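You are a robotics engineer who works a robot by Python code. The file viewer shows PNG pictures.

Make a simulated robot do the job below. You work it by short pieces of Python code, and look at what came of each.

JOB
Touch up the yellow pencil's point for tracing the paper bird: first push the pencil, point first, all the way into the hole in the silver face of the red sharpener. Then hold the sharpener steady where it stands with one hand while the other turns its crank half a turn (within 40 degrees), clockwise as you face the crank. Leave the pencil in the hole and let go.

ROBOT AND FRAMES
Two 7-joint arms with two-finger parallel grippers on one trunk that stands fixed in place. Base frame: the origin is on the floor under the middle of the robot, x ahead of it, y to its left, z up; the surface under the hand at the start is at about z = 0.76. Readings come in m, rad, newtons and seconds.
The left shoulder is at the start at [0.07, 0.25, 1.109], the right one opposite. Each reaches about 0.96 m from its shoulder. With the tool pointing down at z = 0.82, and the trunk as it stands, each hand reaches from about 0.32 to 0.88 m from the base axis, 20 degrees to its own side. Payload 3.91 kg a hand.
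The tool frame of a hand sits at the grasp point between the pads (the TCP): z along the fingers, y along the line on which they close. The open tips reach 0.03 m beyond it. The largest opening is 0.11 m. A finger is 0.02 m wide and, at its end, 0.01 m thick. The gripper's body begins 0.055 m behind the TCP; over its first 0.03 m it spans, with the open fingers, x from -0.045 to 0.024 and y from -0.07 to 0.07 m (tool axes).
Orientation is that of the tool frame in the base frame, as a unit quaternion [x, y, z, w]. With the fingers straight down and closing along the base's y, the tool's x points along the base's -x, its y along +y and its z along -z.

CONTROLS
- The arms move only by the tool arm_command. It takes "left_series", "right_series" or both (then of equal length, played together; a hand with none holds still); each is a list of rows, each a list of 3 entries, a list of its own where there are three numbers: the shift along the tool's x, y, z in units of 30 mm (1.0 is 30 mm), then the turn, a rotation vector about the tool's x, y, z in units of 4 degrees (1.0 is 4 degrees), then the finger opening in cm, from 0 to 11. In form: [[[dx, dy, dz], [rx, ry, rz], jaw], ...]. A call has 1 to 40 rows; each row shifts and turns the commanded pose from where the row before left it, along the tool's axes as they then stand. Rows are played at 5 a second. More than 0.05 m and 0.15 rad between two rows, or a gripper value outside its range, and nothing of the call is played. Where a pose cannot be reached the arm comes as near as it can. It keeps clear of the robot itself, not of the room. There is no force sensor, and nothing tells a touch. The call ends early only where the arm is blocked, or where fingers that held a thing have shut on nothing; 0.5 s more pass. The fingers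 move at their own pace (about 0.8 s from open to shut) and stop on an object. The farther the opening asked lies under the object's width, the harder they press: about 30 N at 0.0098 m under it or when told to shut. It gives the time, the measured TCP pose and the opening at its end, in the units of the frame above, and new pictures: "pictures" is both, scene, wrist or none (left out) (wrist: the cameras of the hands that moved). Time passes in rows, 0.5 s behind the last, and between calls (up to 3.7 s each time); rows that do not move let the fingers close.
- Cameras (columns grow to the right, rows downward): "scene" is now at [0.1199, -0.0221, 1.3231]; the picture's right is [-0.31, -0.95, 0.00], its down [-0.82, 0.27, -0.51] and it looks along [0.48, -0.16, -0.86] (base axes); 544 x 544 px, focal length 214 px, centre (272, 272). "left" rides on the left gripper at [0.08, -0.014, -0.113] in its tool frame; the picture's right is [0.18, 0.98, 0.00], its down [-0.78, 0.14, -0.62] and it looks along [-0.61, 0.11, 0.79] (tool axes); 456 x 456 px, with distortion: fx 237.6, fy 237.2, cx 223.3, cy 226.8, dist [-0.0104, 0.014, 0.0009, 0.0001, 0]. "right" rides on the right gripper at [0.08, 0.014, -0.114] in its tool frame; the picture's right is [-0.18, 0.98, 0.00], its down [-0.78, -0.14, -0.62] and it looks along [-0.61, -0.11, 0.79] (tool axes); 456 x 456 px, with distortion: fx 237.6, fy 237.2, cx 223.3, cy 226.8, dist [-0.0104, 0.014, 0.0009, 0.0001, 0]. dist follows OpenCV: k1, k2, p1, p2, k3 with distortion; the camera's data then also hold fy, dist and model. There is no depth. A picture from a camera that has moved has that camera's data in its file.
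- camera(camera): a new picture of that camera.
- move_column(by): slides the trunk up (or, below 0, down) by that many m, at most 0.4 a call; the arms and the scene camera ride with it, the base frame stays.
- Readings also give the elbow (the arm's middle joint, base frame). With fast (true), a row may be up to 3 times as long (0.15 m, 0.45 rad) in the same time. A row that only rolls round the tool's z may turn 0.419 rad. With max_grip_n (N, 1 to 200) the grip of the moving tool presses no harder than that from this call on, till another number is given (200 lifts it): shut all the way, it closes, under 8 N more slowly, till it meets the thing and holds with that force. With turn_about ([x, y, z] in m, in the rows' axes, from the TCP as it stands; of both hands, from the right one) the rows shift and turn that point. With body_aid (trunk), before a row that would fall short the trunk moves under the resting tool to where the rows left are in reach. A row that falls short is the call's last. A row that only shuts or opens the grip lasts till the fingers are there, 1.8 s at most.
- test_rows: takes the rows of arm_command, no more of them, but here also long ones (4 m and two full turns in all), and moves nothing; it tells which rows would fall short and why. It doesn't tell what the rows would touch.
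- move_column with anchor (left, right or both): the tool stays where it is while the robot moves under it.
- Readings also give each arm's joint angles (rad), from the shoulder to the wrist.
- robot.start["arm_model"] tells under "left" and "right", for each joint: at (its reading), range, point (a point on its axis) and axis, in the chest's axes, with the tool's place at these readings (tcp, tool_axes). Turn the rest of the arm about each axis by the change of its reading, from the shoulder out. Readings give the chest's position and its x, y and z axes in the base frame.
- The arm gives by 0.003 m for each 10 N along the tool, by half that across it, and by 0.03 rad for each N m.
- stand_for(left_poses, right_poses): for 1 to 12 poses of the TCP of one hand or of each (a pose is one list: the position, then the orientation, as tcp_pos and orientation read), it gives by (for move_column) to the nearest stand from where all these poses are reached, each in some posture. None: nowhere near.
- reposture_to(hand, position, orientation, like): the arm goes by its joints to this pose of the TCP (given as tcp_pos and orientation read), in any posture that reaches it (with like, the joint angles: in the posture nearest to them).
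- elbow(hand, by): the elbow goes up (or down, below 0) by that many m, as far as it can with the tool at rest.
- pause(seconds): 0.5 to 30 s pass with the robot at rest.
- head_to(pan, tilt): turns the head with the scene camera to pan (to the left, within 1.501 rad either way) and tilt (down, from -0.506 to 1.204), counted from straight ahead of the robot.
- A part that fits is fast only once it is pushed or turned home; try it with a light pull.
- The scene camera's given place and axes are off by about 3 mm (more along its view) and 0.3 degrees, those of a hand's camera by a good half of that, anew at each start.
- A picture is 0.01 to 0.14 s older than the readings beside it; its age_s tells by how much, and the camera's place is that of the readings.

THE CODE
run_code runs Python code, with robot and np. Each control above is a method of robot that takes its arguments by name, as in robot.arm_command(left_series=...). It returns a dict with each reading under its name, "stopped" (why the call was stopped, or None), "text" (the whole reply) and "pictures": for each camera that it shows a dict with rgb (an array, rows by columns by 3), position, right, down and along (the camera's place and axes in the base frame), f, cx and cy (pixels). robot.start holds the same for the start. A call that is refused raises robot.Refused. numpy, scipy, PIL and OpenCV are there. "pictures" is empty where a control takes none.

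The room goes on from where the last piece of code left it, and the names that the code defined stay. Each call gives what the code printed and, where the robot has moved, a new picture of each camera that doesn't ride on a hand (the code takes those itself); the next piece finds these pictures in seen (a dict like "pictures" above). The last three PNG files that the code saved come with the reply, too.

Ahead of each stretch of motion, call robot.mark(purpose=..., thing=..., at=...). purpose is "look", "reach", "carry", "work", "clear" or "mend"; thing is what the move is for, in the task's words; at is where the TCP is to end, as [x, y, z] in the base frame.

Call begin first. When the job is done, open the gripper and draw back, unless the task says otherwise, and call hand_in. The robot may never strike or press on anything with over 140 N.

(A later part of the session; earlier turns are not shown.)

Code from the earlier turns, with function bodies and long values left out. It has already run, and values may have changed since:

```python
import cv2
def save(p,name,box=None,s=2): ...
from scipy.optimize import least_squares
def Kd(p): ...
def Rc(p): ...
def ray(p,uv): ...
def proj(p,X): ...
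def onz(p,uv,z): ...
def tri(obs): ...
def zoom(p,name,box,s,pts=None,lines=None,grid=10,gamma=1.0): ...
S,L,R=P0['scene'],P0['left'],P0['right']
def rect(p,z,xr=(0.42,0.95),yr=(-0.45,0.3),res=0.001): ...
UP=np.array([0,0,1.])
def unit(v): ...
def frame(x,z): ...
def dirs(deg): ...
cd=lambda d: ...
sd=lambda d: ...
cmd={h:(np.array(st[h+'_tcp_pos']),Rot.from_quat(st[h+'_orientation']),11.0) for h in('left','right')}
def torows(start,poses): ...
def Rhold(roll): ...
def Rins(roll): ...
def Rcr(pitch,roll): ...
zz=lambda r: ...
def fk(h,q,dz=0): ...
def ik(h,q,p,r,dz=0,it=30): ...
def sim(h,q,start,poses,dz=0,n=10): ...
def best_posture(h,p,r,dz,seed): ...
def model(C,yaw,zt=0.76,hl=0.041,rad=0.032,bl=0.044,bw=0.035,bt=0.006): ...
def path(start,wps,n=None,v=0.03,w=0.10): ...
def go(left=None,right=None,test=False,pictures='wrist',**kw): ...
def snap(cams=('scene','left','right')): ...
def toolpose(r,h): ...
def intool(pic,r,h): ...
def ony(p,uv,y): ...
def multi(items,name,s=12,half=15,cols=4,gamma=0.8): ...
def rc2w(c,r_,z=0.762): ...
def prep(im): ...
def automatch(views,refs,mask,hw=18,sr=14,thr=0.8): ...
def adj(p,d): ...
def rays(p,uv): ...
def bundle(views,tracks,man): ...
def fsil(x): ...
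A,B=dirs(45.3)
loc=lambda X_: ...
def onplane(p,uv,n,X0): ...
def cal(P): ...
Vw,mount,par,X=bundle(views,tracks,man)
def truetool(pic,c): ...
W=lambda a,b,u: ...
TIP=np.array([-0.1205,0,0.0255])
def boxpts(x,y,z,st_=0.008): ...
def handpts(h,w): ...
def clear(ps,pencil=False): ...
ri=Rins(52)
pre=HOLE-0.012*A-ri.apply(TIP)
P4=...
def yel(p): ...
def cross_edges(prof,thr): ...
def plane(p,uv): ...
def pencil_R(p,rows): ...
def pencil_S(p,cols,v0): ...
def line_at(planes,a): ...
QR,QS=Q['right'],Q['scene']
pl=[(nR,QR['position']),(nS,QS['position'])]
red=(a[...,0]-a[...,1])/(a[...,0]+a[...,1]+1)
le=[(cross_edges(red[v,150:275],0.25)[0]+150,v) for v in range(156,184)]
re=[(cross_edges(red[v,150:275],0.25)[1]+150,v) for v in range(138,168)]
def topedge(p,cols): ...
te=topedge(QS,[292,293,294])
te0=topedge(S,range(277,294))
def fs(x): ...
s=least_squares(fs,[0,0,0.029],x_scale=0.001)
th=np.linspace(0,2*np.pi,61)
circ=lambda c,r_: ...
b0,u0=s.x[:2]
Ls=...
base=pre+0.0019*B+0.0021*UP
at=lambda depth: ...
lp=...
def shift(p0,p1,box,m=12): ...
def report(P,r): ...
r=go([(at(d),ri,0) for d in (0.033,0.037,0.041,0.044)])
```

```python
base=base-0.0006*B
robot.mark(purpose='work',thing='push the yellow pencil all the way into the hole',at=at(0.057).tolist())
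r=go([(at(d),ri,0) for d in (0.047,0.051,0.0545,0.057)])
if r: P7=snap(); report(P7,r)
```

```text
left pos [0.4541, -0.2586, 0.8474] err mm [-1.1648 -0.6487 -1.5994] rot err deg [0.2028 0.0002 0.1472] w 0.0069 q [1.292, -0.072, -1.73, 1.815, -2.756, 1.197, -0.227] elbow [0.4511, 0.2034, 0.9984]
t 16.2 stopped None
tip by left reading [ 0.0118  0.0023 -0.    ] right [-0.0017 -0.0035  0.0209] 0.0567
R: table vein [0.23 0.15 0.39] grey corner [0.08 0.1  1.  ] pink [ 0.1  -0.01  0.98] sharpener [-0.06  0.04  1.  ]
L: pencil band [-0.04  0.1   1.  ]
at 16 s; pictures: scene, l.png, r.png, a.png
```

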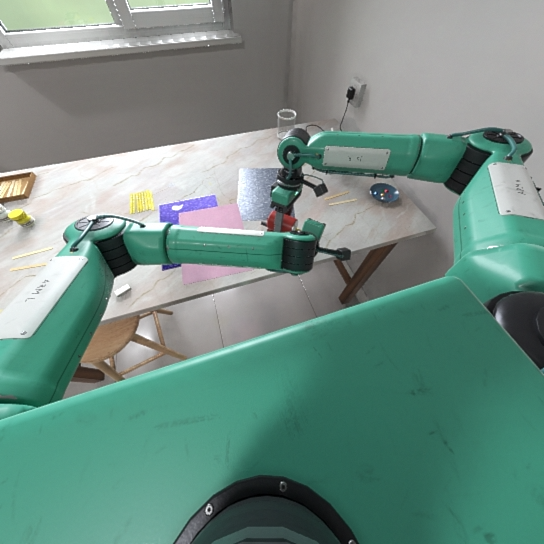

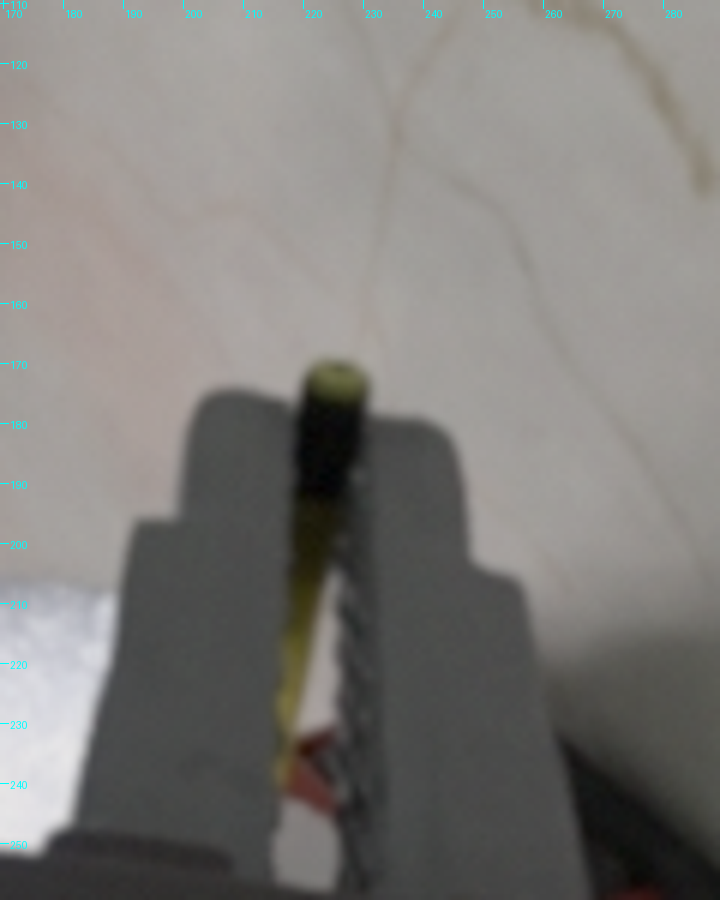

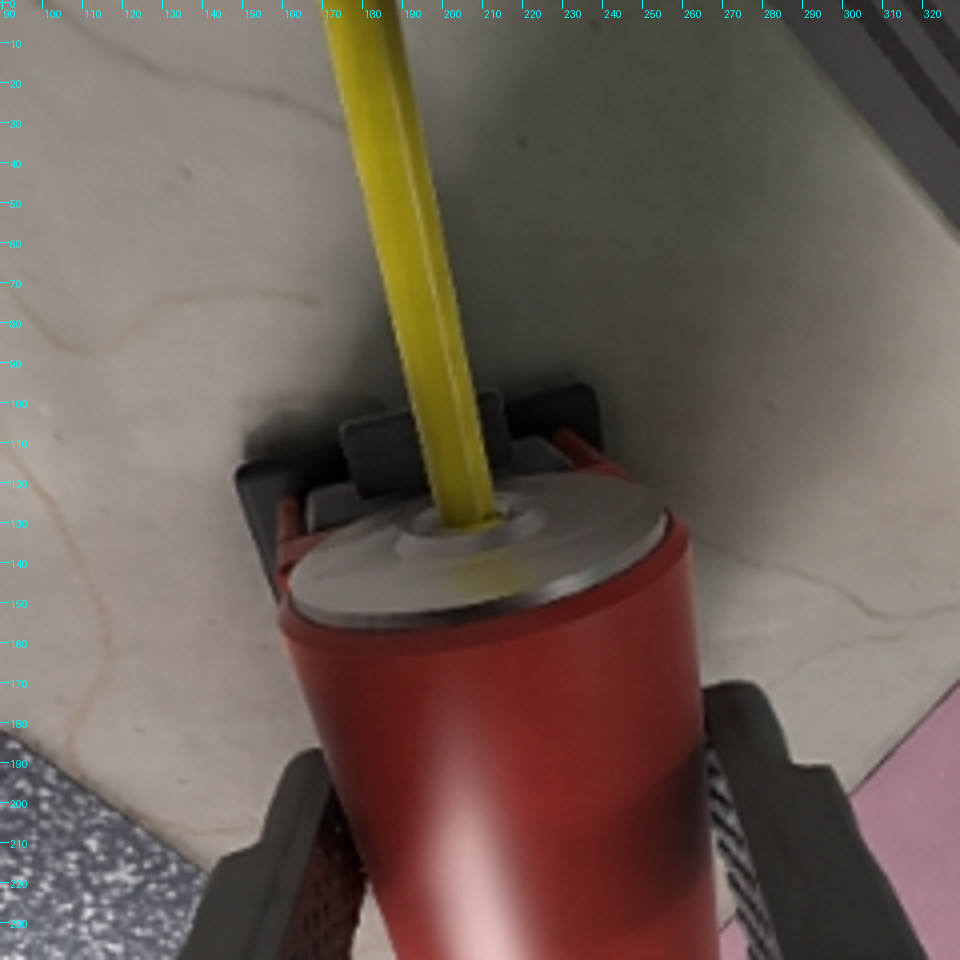

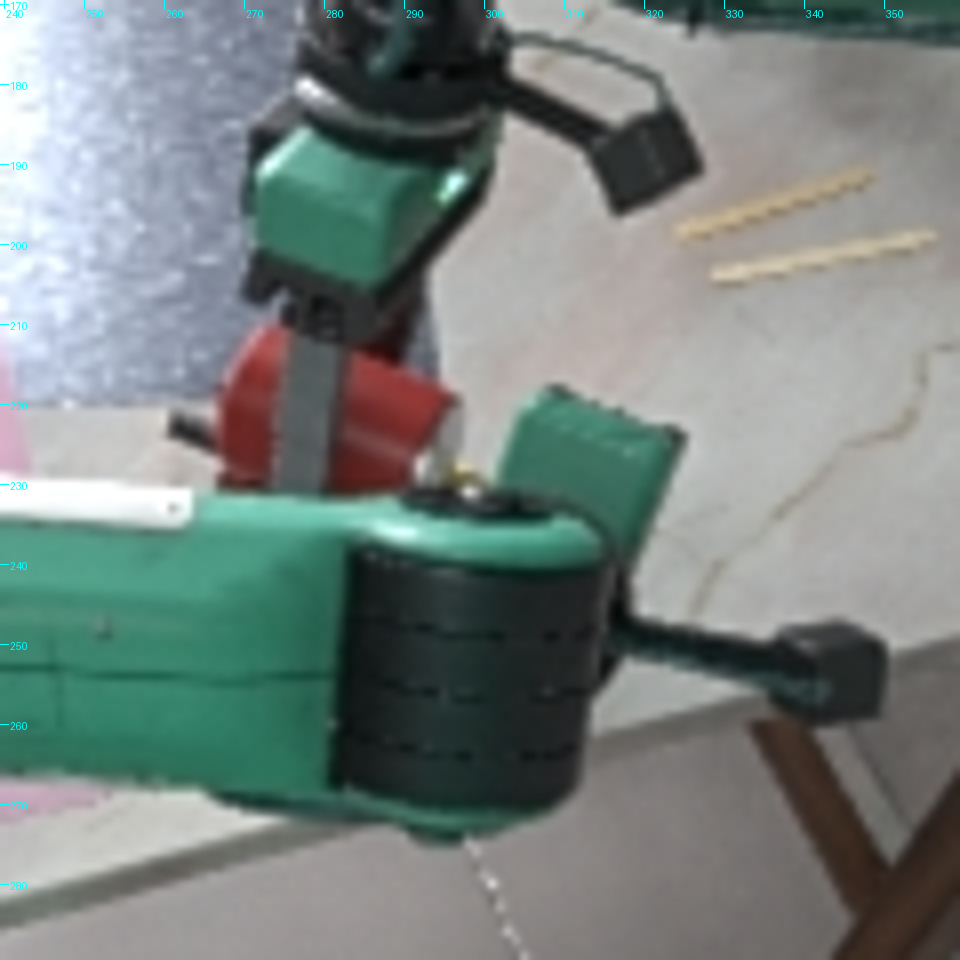

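```python
base=base+0.0003*B
robot.mark(purpose='work',thing='push the yellow pencil all the way into the hole',at=at(0.069).tolist())
r=go([(at(d),ri,0) for d in (0.060,0.0635,0.0665,0.069)])
if r: P8=snap(); report(P8,r)
```

```text
left pos [0.4612, -0.2502, 0.8491] err mm [-2.2923 -0.9893  0.1006] rot err deg [-0.147   0.3035 -0.3135] w 0.0048 q [1.297, -0.044, -1.726, 1.826, -2.749, 1.173, -0.237] elbow [0.4537, 0.2108, 0.9976]
t 17.5 stopped None
tip by left reading [0.0225 0.0022 0.0007] right [-0.0001 -0.0023  0.0217] 0.0568
R: table vein [-1.17 -4.78  0.4 ] grey corner [-0.99 -3.13  1.  ] pink [ 1.26 -2.62  0.96] sharpener [0.38 0.84 0.99]
L: pencil band [  2.44 -10.7    0.95]
at 17 s; pictures: scene, l.png, r.png, a.png
```

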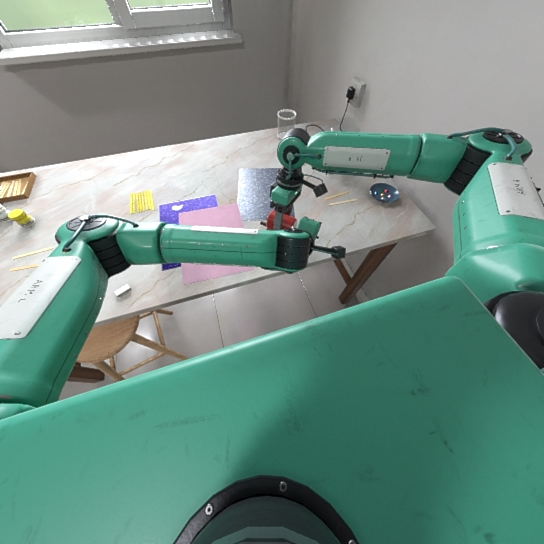

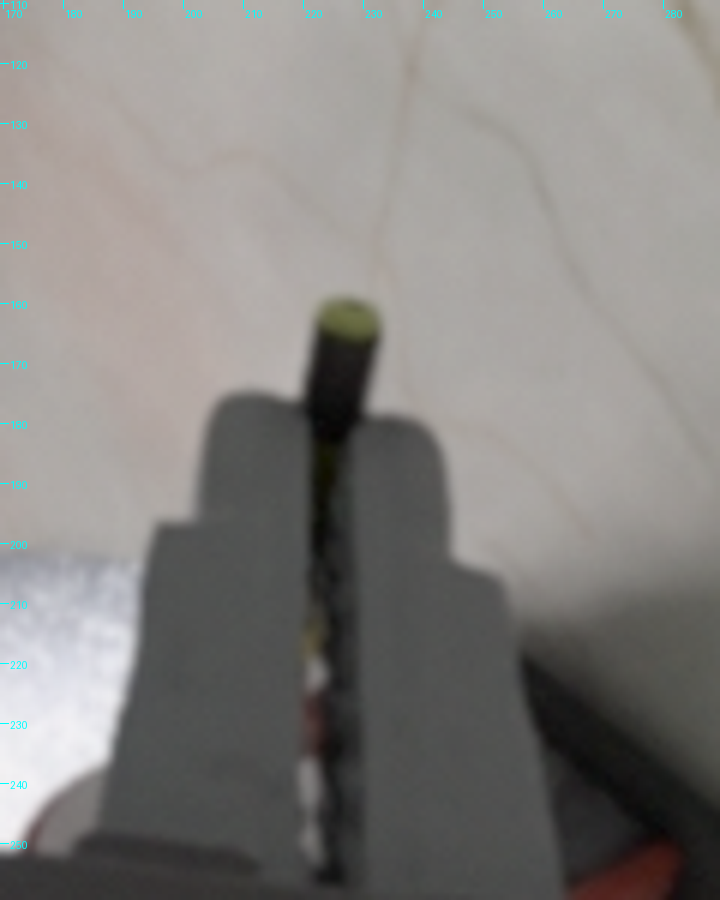

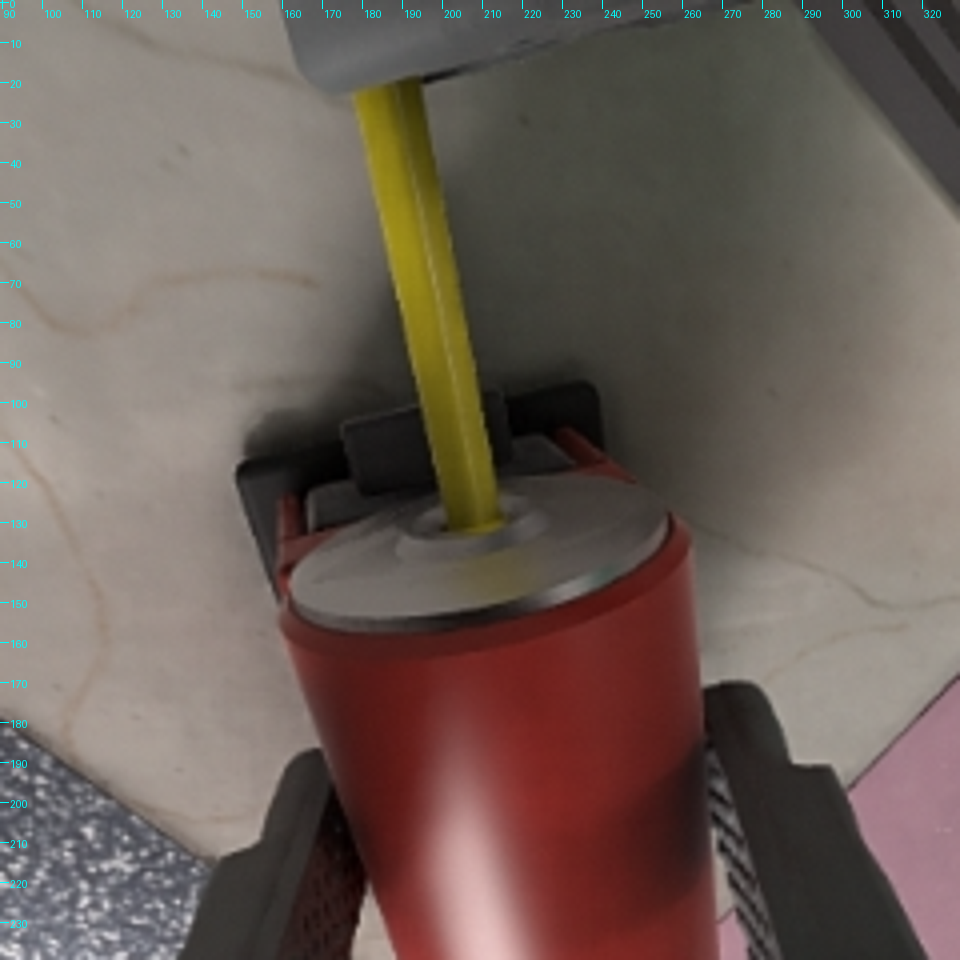

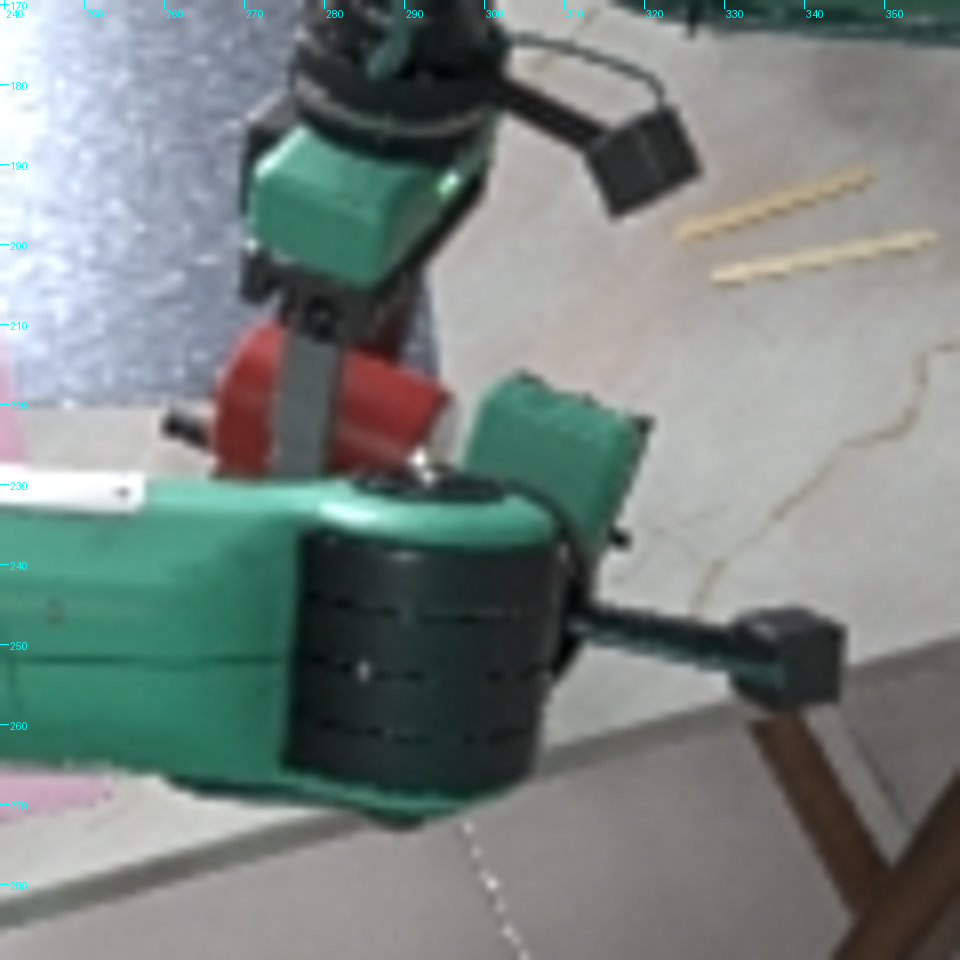

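```python
rc=Rcr(52,15)
AX=np.array([0.0012,-0.0005]); RK=0.030
def kn(th,rc=None,a0=0.0635):
    rc=rc or globals()['rc']; rad=unit(np.cross(A,rc.apply([0,1,0])))
    return W(a0,AX[0]-RK*sd(th),AX[1]-RK*cd(th))-0.004*rad-0.029*zz(rc)
p0=cmd['left'][0]-0.002*A
rel=[(p0,ri,0),(p0,ri,2.8)]
lp=path(rel[-1],[(p0-0.035*zz(ri),ri,3.0),(W(-0.055,0.115,0.05),Rins(42),3.2),(W(0.05,0.135,0.05),Rcr(25,30),3.2),(W(0.125,0.07,0.035),Rcr(46,20),3.2),(kn(0)-0.035*zz(rc),rc,3.2)],v=0.028)
clear(lp); print(); clear([(kn(t),rc,1.2) for t in range(0,181,30)])
go(rel+lp+[(kn(t),rc,1.2) for t in range(0,181,30)],test=True)
```

```text
[-0.0975  0.0272  0.0222] hand-hand 0.028 hand-sharp 0.044 minz 0.813
[-0.0975  0.0431  0.0355] hand-hand 0.034 hand-sharp 0.044 minz 0.826
[-0.0935  0.0669  0.043 ] hand-hand 0.049 hand-sharp 0.040 minz 0.833
[-0.0781  0.0937  0.0477] hand-hand 0.052 hand-sharp 0.038 minz 0.838
[-0.059   0.1128  0.0499] hand-hand 0.048 hand-sharp 0.046 minz 0.840
[-0.0409  0.1203  0.05  ] hand-hand 0.047 hand-sharp 0.052 minz 0.839
[-0.0202  0.1261  0.05  ] hand-hand 0.048 hand-sharp 0.056 minz 0.839
[0.0019 0.1306 0.05  ] hand-hand 0.052 hand-sharp 0.060 minz 0.839
[0.0241 0.1336 0.05  ] hand-hand 0.056 hand-sharp 0.063 minz 0.839
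[0.0451 0.1349 0.05  ] hand-hand 0.061 hand-sharp 0.065 minz 0.840
[0.066  0.1316 0.0494] hand-hand 0.063 hand-sharp 0.065 minz 0.840
[0.0895 0.1188 0.0469] hand-hand 0.068 hand-sharp 0.061 minz 0.838
[0.1105 0.0999 0.0428] hand-hand 0.077 hand-sharp 0.058 minz 0.836
[0.1233 0.0792 0.0376] hand-hand 0.077 hand-sharp 0.058 minz 0.832
[0.1249 0.0592 0.0309] hand-hand 0.077 hand-sharp 0.056 minz 0.827
[0.1224 0.0361 0.0188] hand-hand 0.081 hand-sharp 0.053 minz 0.816
[0.1168 0.017  0.0076] hand-hand 0.077 hand-sharp 0.047 minz 0.806
[0.1139 0.0104 0.0037] hand-hand 0.074 hand-sharp 0.044 minz 0.802

[ 0.0864  0.0048 -0.0171] hand-hand 0.048 hand-sharp 0.017 minz 0.784
[ 0.0864 -0.0102 -0.0131] hand-hand 0.047 hand-sharp 0.017 minz 0.788
[ 0.0864 -0.0212 -0.0021] hand-hand 0.047 hand-sharp 0.017 minz 0.799
[ 0.0864 -0.0252  0.0129] hand-hand 0.047 hand-sharp 0.017 minz 0.814
[ 0.0864 -0.0212  0.0279] hand-hand 0.046 hand-sharp 0.017 minz 0.829
[ 0.0864 -0.0102  0.0389] hand-hand 0.040 hand-sharp 0.017 minz 0.840
[0.0864 0.0048 0.0429] hand-hand 0.039 hand-sharp 0.017 minz 0.844
TEST 27 every row is in reach
at 17 s; pictures: scene
```

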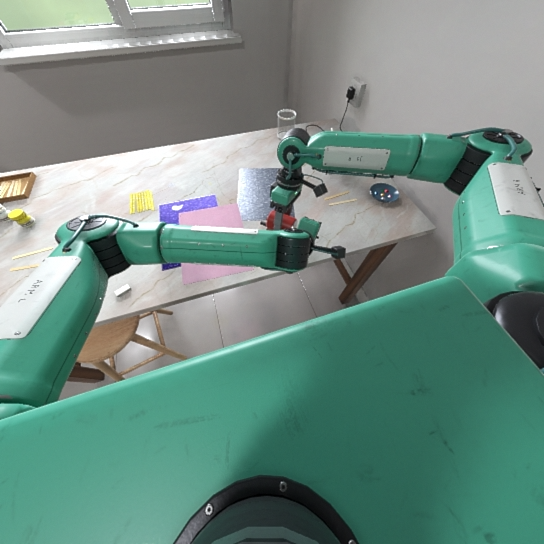

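```python
off=p0-0.035*zz(ri)
robot.mark(purpose='clear',thing='yellow pencil, left in the hole',at=off.tolist())
r=go(rel+path(rel[-1],[(off,ri,3.0)],n=3))
if r:
    r9=r; P9=snap(); report(P9,r); Q=cal(P9)
    ends=[W(a,0.0012,-0.0005) for a in(-0.1265,-0.1215,-0.1165)]
    zoom(Q['left'],'l.png',(160,100,320,270),6,gamma=0.7,pts=ends); zoom(Q['scene'],'a.png',(240,170,360,290),8,pts=ends)
```

```text
left pos [0.441, -0.2303, 0.8693] err mm [-1.4814  0.9324 -1.2475] rot err deg [-0.149  -0.0895 -0.0125] w 0.0277 q [1.318, -0.014, -1.707, 1.93, -2.738, 1.25, -0.218] elbow [0.4565, 0.223, 1.0051]
t 19.0 stopped None
tip by left reading [0.0226 0.0311 0.0216] right [-0.0011 -0.0037  0.0213] 0.0568
R: table vein [ 0.75 -2.19  0.53] grey corner [-0.3  -2.05  0.99] pink [0.37 0.17 0.96] sharpener [0.34 0.79 0.99]
L: pencil band [11.45 10.17  0.56]
at 19 s; pictures: scene, r.png, l.png, a.png
```

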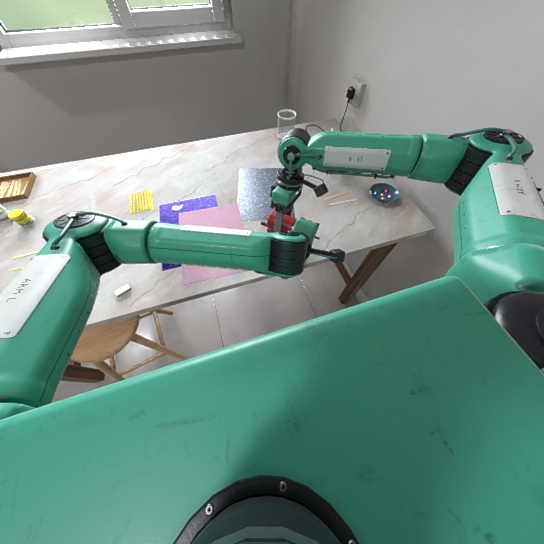

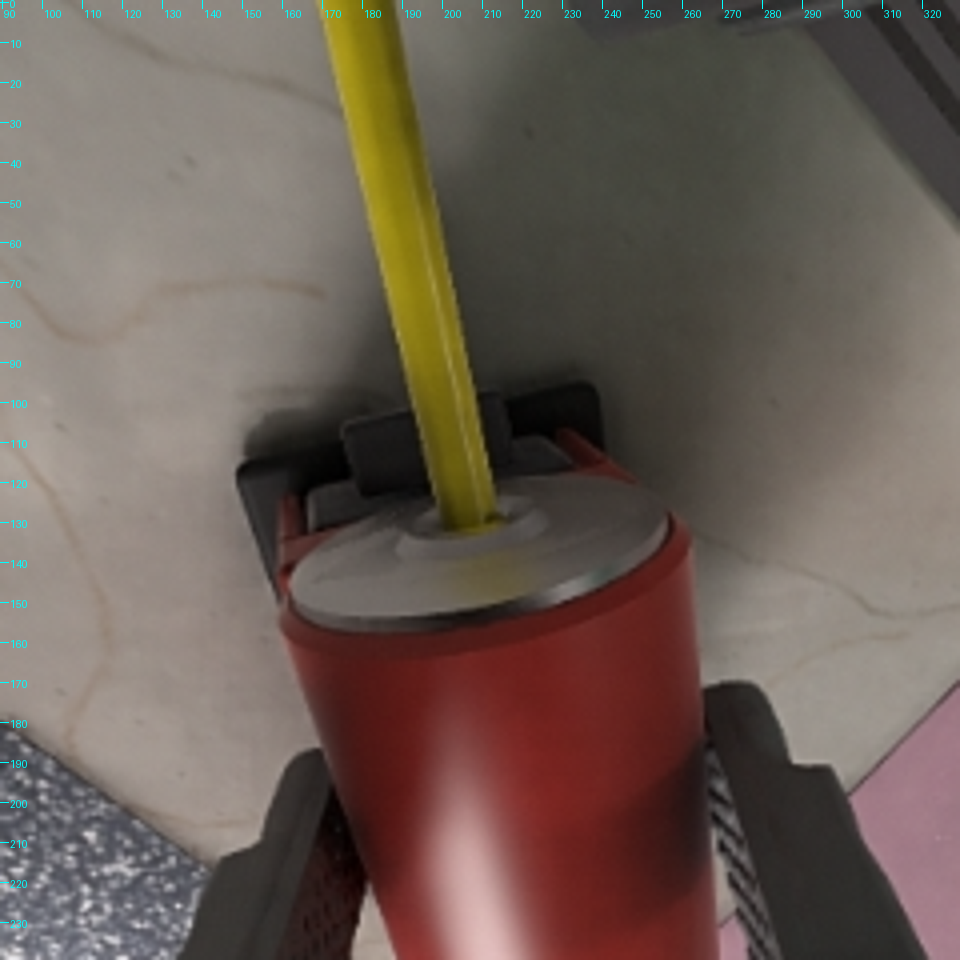

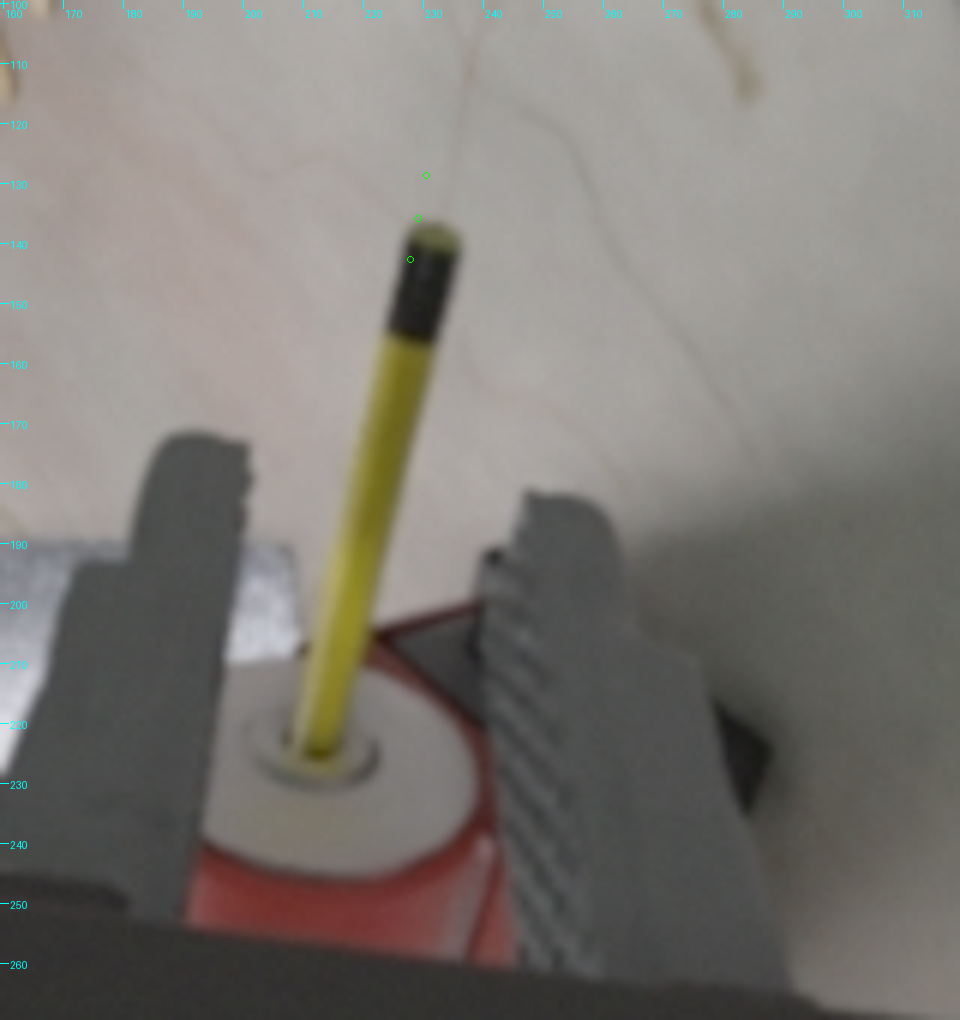

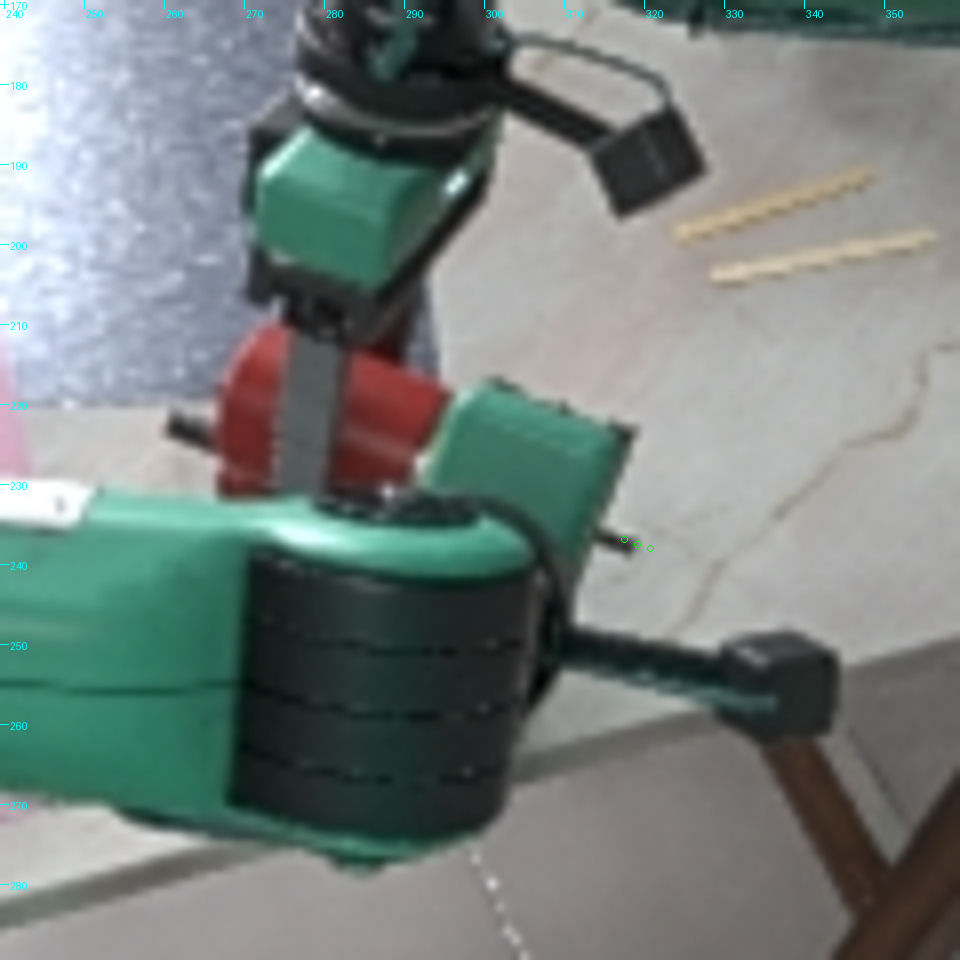

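```python
e=loc(onplane(Q['left'],(231.5,139),zz(ri),W(0,0.0012,-0.0015))); h_=loc(onplane(Q['left'],(212.3,223),zz(ri),W(0,0.0012,-0.0005))); print('end',e,'hole',h_,'out',h_[0]-e[0])
robot.mark(purpose='reach',thing='crank knob of the sharpener',at=kn(0).tolist())
lp=path(cmd['left'],[(W(-0.055,0.115,0.05),Rins(42),3.2),(W(0.05,0.135,0.05),Rcr(25,30),3.2),(W(0.125,0.07,0.035),Rcr(46,20),3.2),(kn(0)-0.035*zz(rc),rc,3.2)],v=0.028)
clear(lp[:5])
r=go(lp)
if r:
    P10=snap(); Q=cal(P10)
    pts=[W(a,AX[0],AX[1]-u) for a in(0.0515,0.0743) for u in(0,0.03)]
    zoom(Q['left'],'l.png',(110,30,350,270),4,gamma=0.7,pts=pts); zoom(Q['scene'],'a.png',(210,160,330,280),8,pts=pts)
```

```text
end [-0.1194  0.002  -0.0026] hole [-0.0415  0.0011 -0.0004] out 0.07793505222087371
[-0.0945  0.0567  0.0399] hand-hand 0.042 hand-sharp 0.041 minz 0.830
[-0.0848  0.0777  0.0439] hand-hand 0.048 hand-sharp 0.035 minz 0.834
[-0.0706  0.1014  0.0482] hand-hand 0.049 hand-sharp 0.039 minz 0.838
[-0.0548  0.1151  0.05  ] hand-hand 0.047 hand-sharp 0.048 minz 0.840
[-0.0366  0.1216  0.05  ] hand-hand 0.048 hand-sharp 0.053 minz 0.839
left pos [0.6191, -0.1093, 0.8352] err mm [ 0.0262 -0.7724 -0.496 ] rot err deg [-0.0756  0.1963 -0.2096] w 0.0309 q [1.239, 0.152, -1.403, 1.044, -0.981, 1.295, -1.78] elbow [0.4445, 0.293, 0.9798]
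t 22.7 stopped None
at 23 s; pictures: scene, l.png, a.png
```

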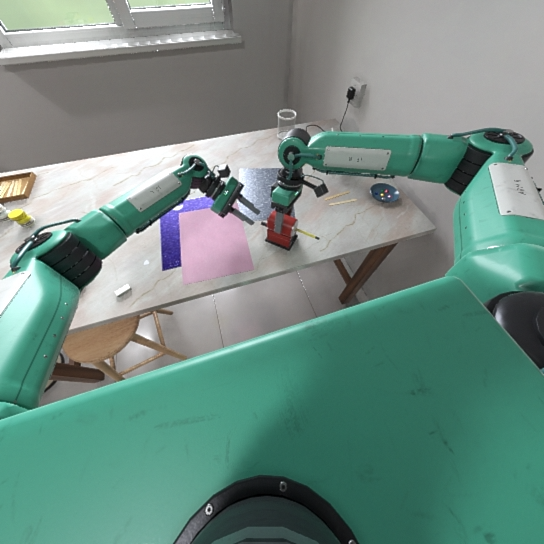

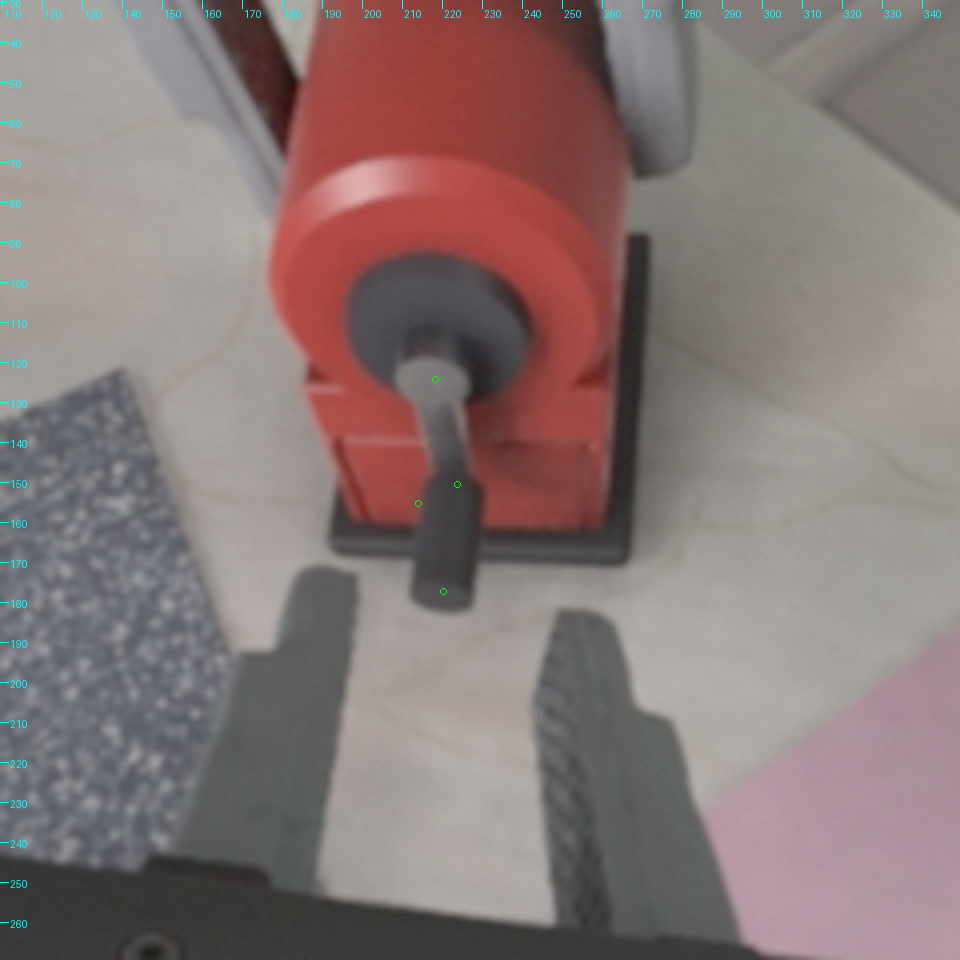

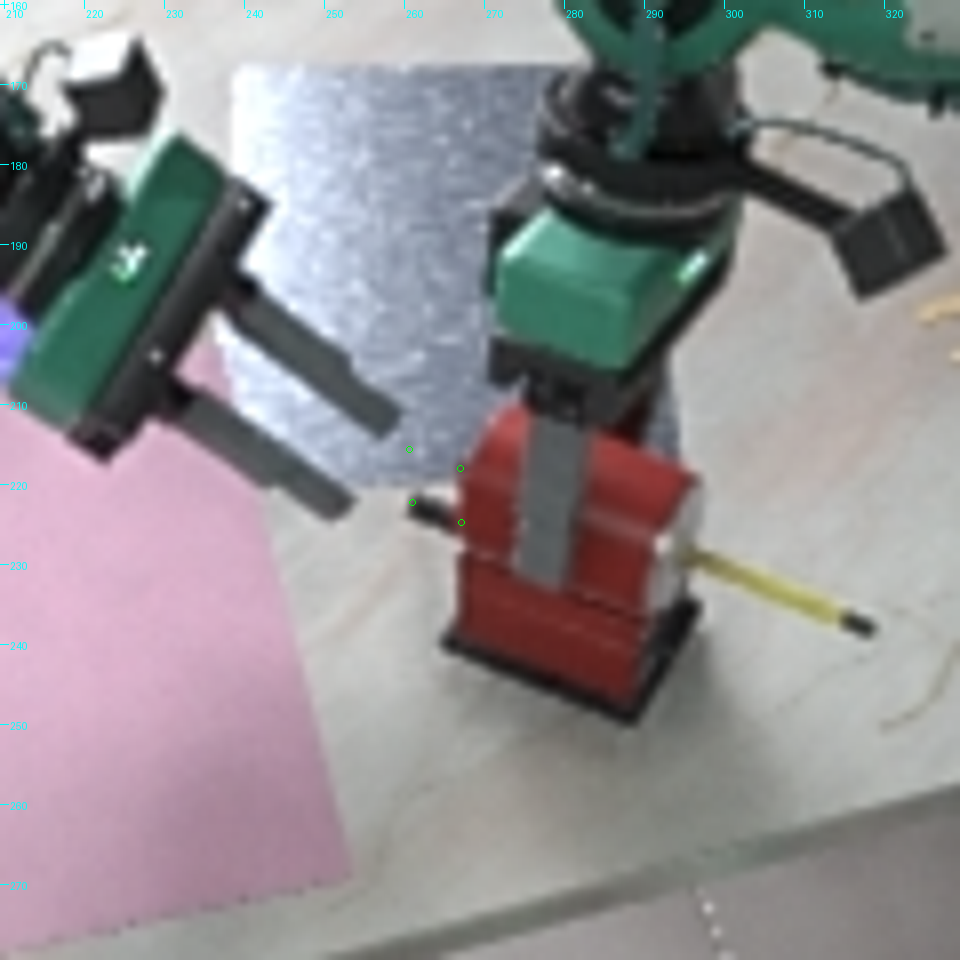

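```python
AX=np.array([0.001,-0.0005]); RK=0.0303
print('hub',loc(onplane(Q['left'],(217.5,124.5),A,W(0.0515,0,0))),'knob end',loc(onplane(Q['left'],(219.8,177.3),A,W(0.0743,0,0))))
robot.mark(purpose='reach',thing='crank knob of the sharpener',at=kn(0).tolist())
r=go(path(cmd['left'],[(kn(0),rc,2.6)],n=4)+[(kn(0),rc,0)],max_grip_n=12)
def crankpics(P,th):
    Q=cal(P)
    pts=[W(0.0515,AX[0],AX[1])]+[W(a,AX[0]-RK*sd(th),AX[1]-RK*cd(th)) for a in(0.0515,0.0743)]
    zoom(Q['left'],'l.png',(110,40,350,280),4,gamma=0.7,pts=pts); zoom(Q['scene'],'a.png',(210,160,330,280),8,pts=pts); zoom(P['right'],'r.png',(90,0,350,280),3.5)
    print('grey corner',shift(P9['right'],P['right'],(70,170,115,215)),'pink',shift(P9['right'],P['right'],(330,135,375,175)),'sharpener',shift(P9['right'],P['right'],(222,92,268,160)),'pencil end (scene)',shift(P10['scene'],P['scene'],(310,232,323,243),4))
    return Q
if r: P11=snap(); Q=crankpics(P11,0)
```

```text
hub [ 0.0515  0.0007 -0.0006] knob end [ 0.0743  0.0007 -0.0303]
left pos [0.6041, -0.1311, 0.8133] err mm [ 0.3198  1.0952 -1.2821] rot err deg [-0.0107  0.0587 -0.2112] w 0.0122 q [1.21, 0.115, -1.419, 1.042, -1.007, 1.25, -1.775] elbow [0.4433, 0.2786, 0.9715]
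t 24.9 stopped None
grey corner [0.02 0.35 0.99] pink [0.33 0.32 0.89] sharpener [-0.23  0.21  0.84] pencil end (scene) [-0.01  0.    1.  ]
at 25 s; pictures: scene, l.png, a.png, r.png
```

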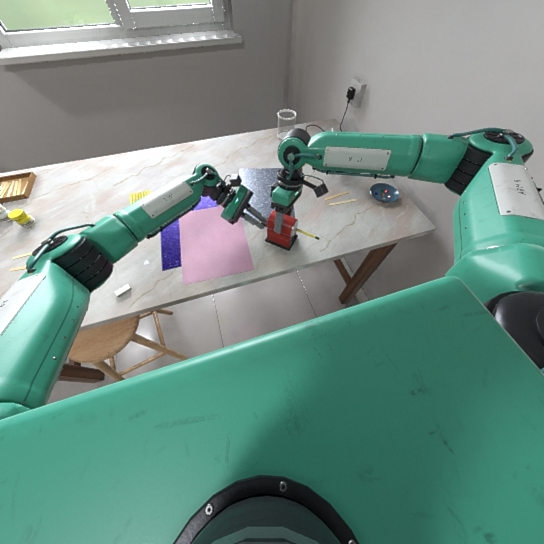

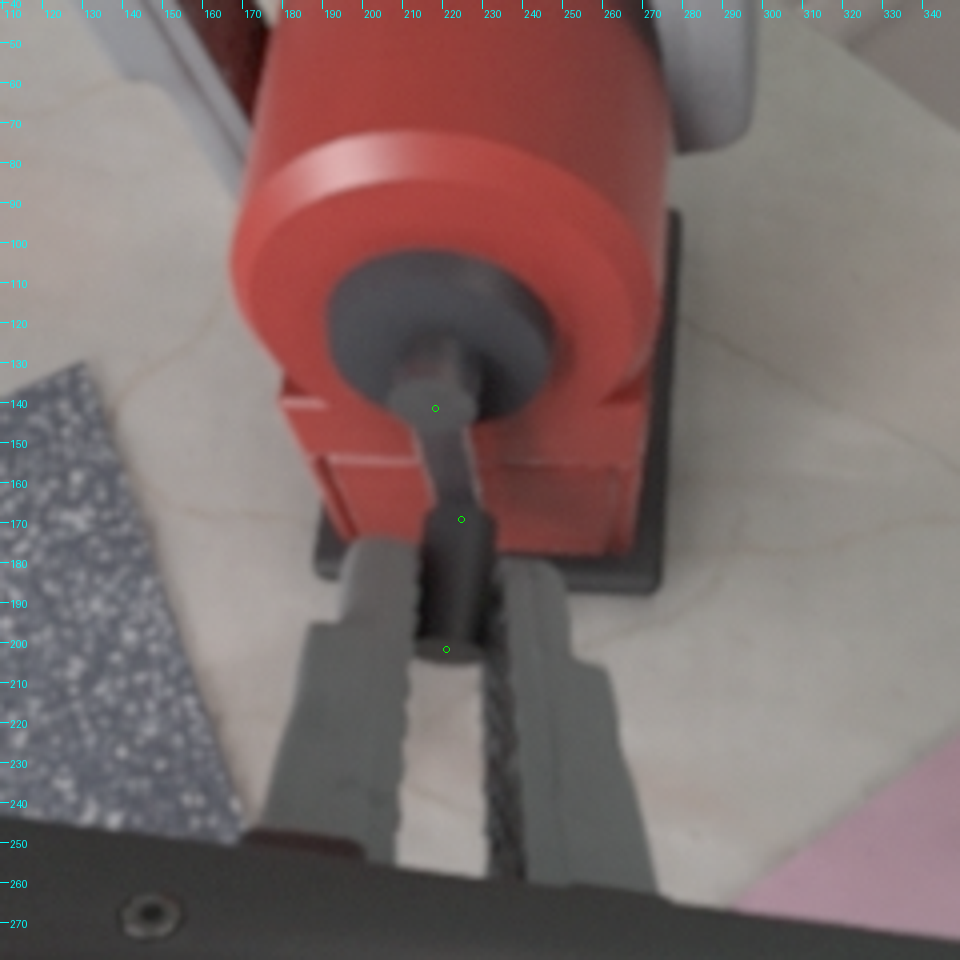

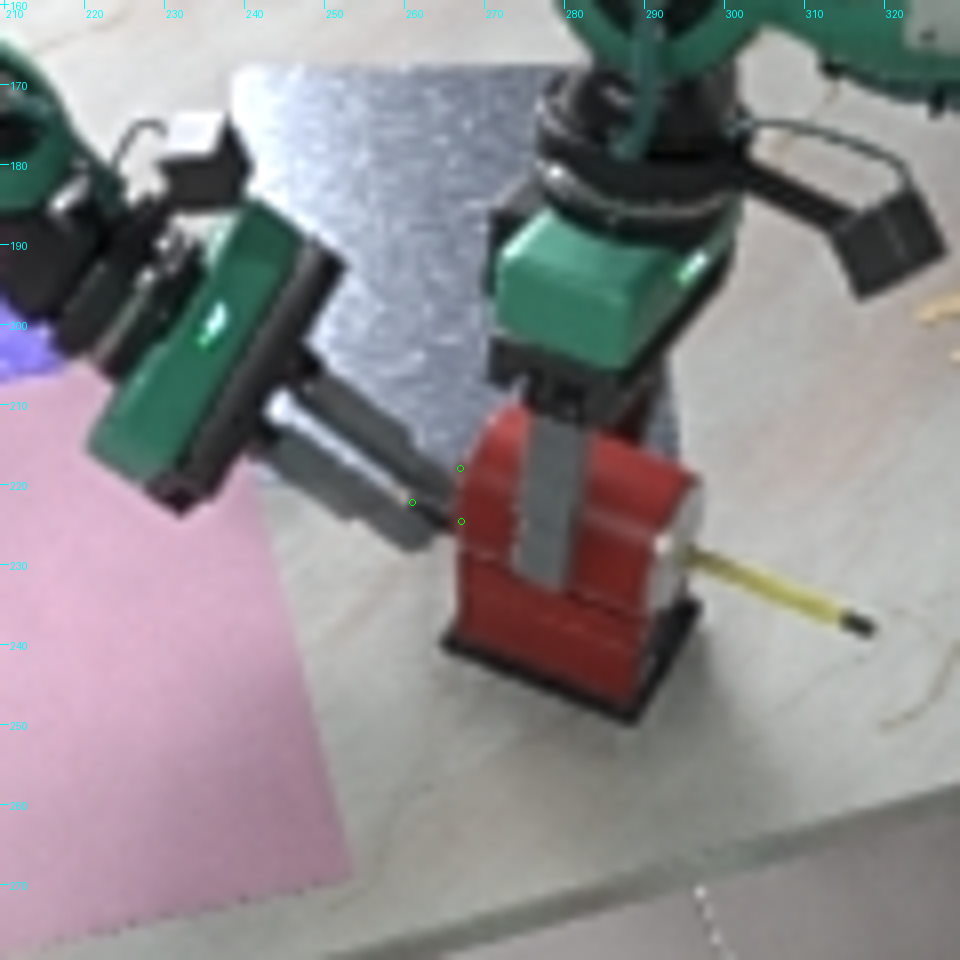

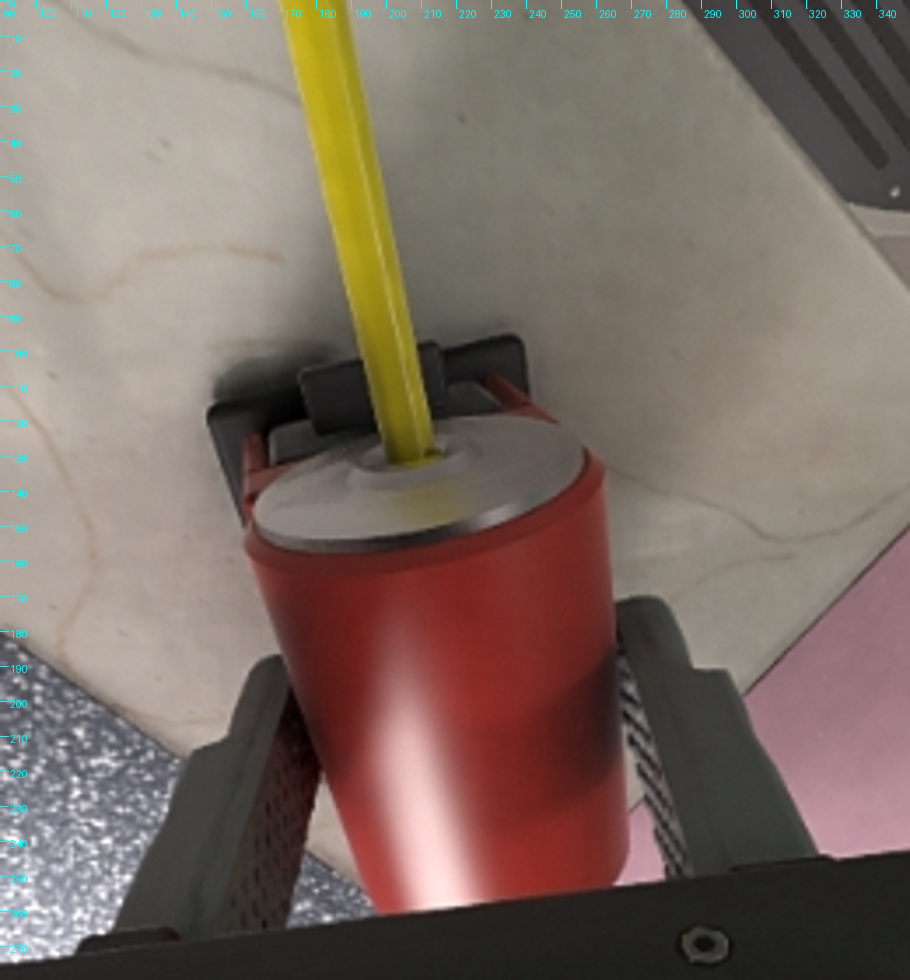

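```python
RK=0.030
k0=cmd['left'][0]-kn(0)
robot.mark(purpose='work',thing='turn the crank half a turn clockwise',at=kn(180).tolist())
r=go([(kn(t)+k0,rc,0) for t in (4,12,22,32,42,52,62,70,75)])
if r: P12=snap(); Q=crankpics(P12,75); print('knob in grip',shift(P11['left'],P12['left'],(214,185,230,210)))
```

```text
left pos [0.6248, -0.1531, 0.8355] err mm [ 0.4224 -0.5219 -1.3175] rot err deg [ 0.1193 -0.0047 -0.2205] w 0.0122 q [1.25, 0.038, -1.401, 0.92, -0.993, 1.297, -1.789] elbow [0.4517, 0.246, 0.9873]
t 27.1 stopped None
grey corner [0.85 0.83 1.  ] pink [ 1.23 -0.59  0.85] sharpener [-0.22  0.17  0.85] pencil end (scene) [0.01 0.01 1.  ]
knob in grip [-0.22  1.28  0.99]
at 27 s; pictures: scene, l.png, a.png, r.png
```

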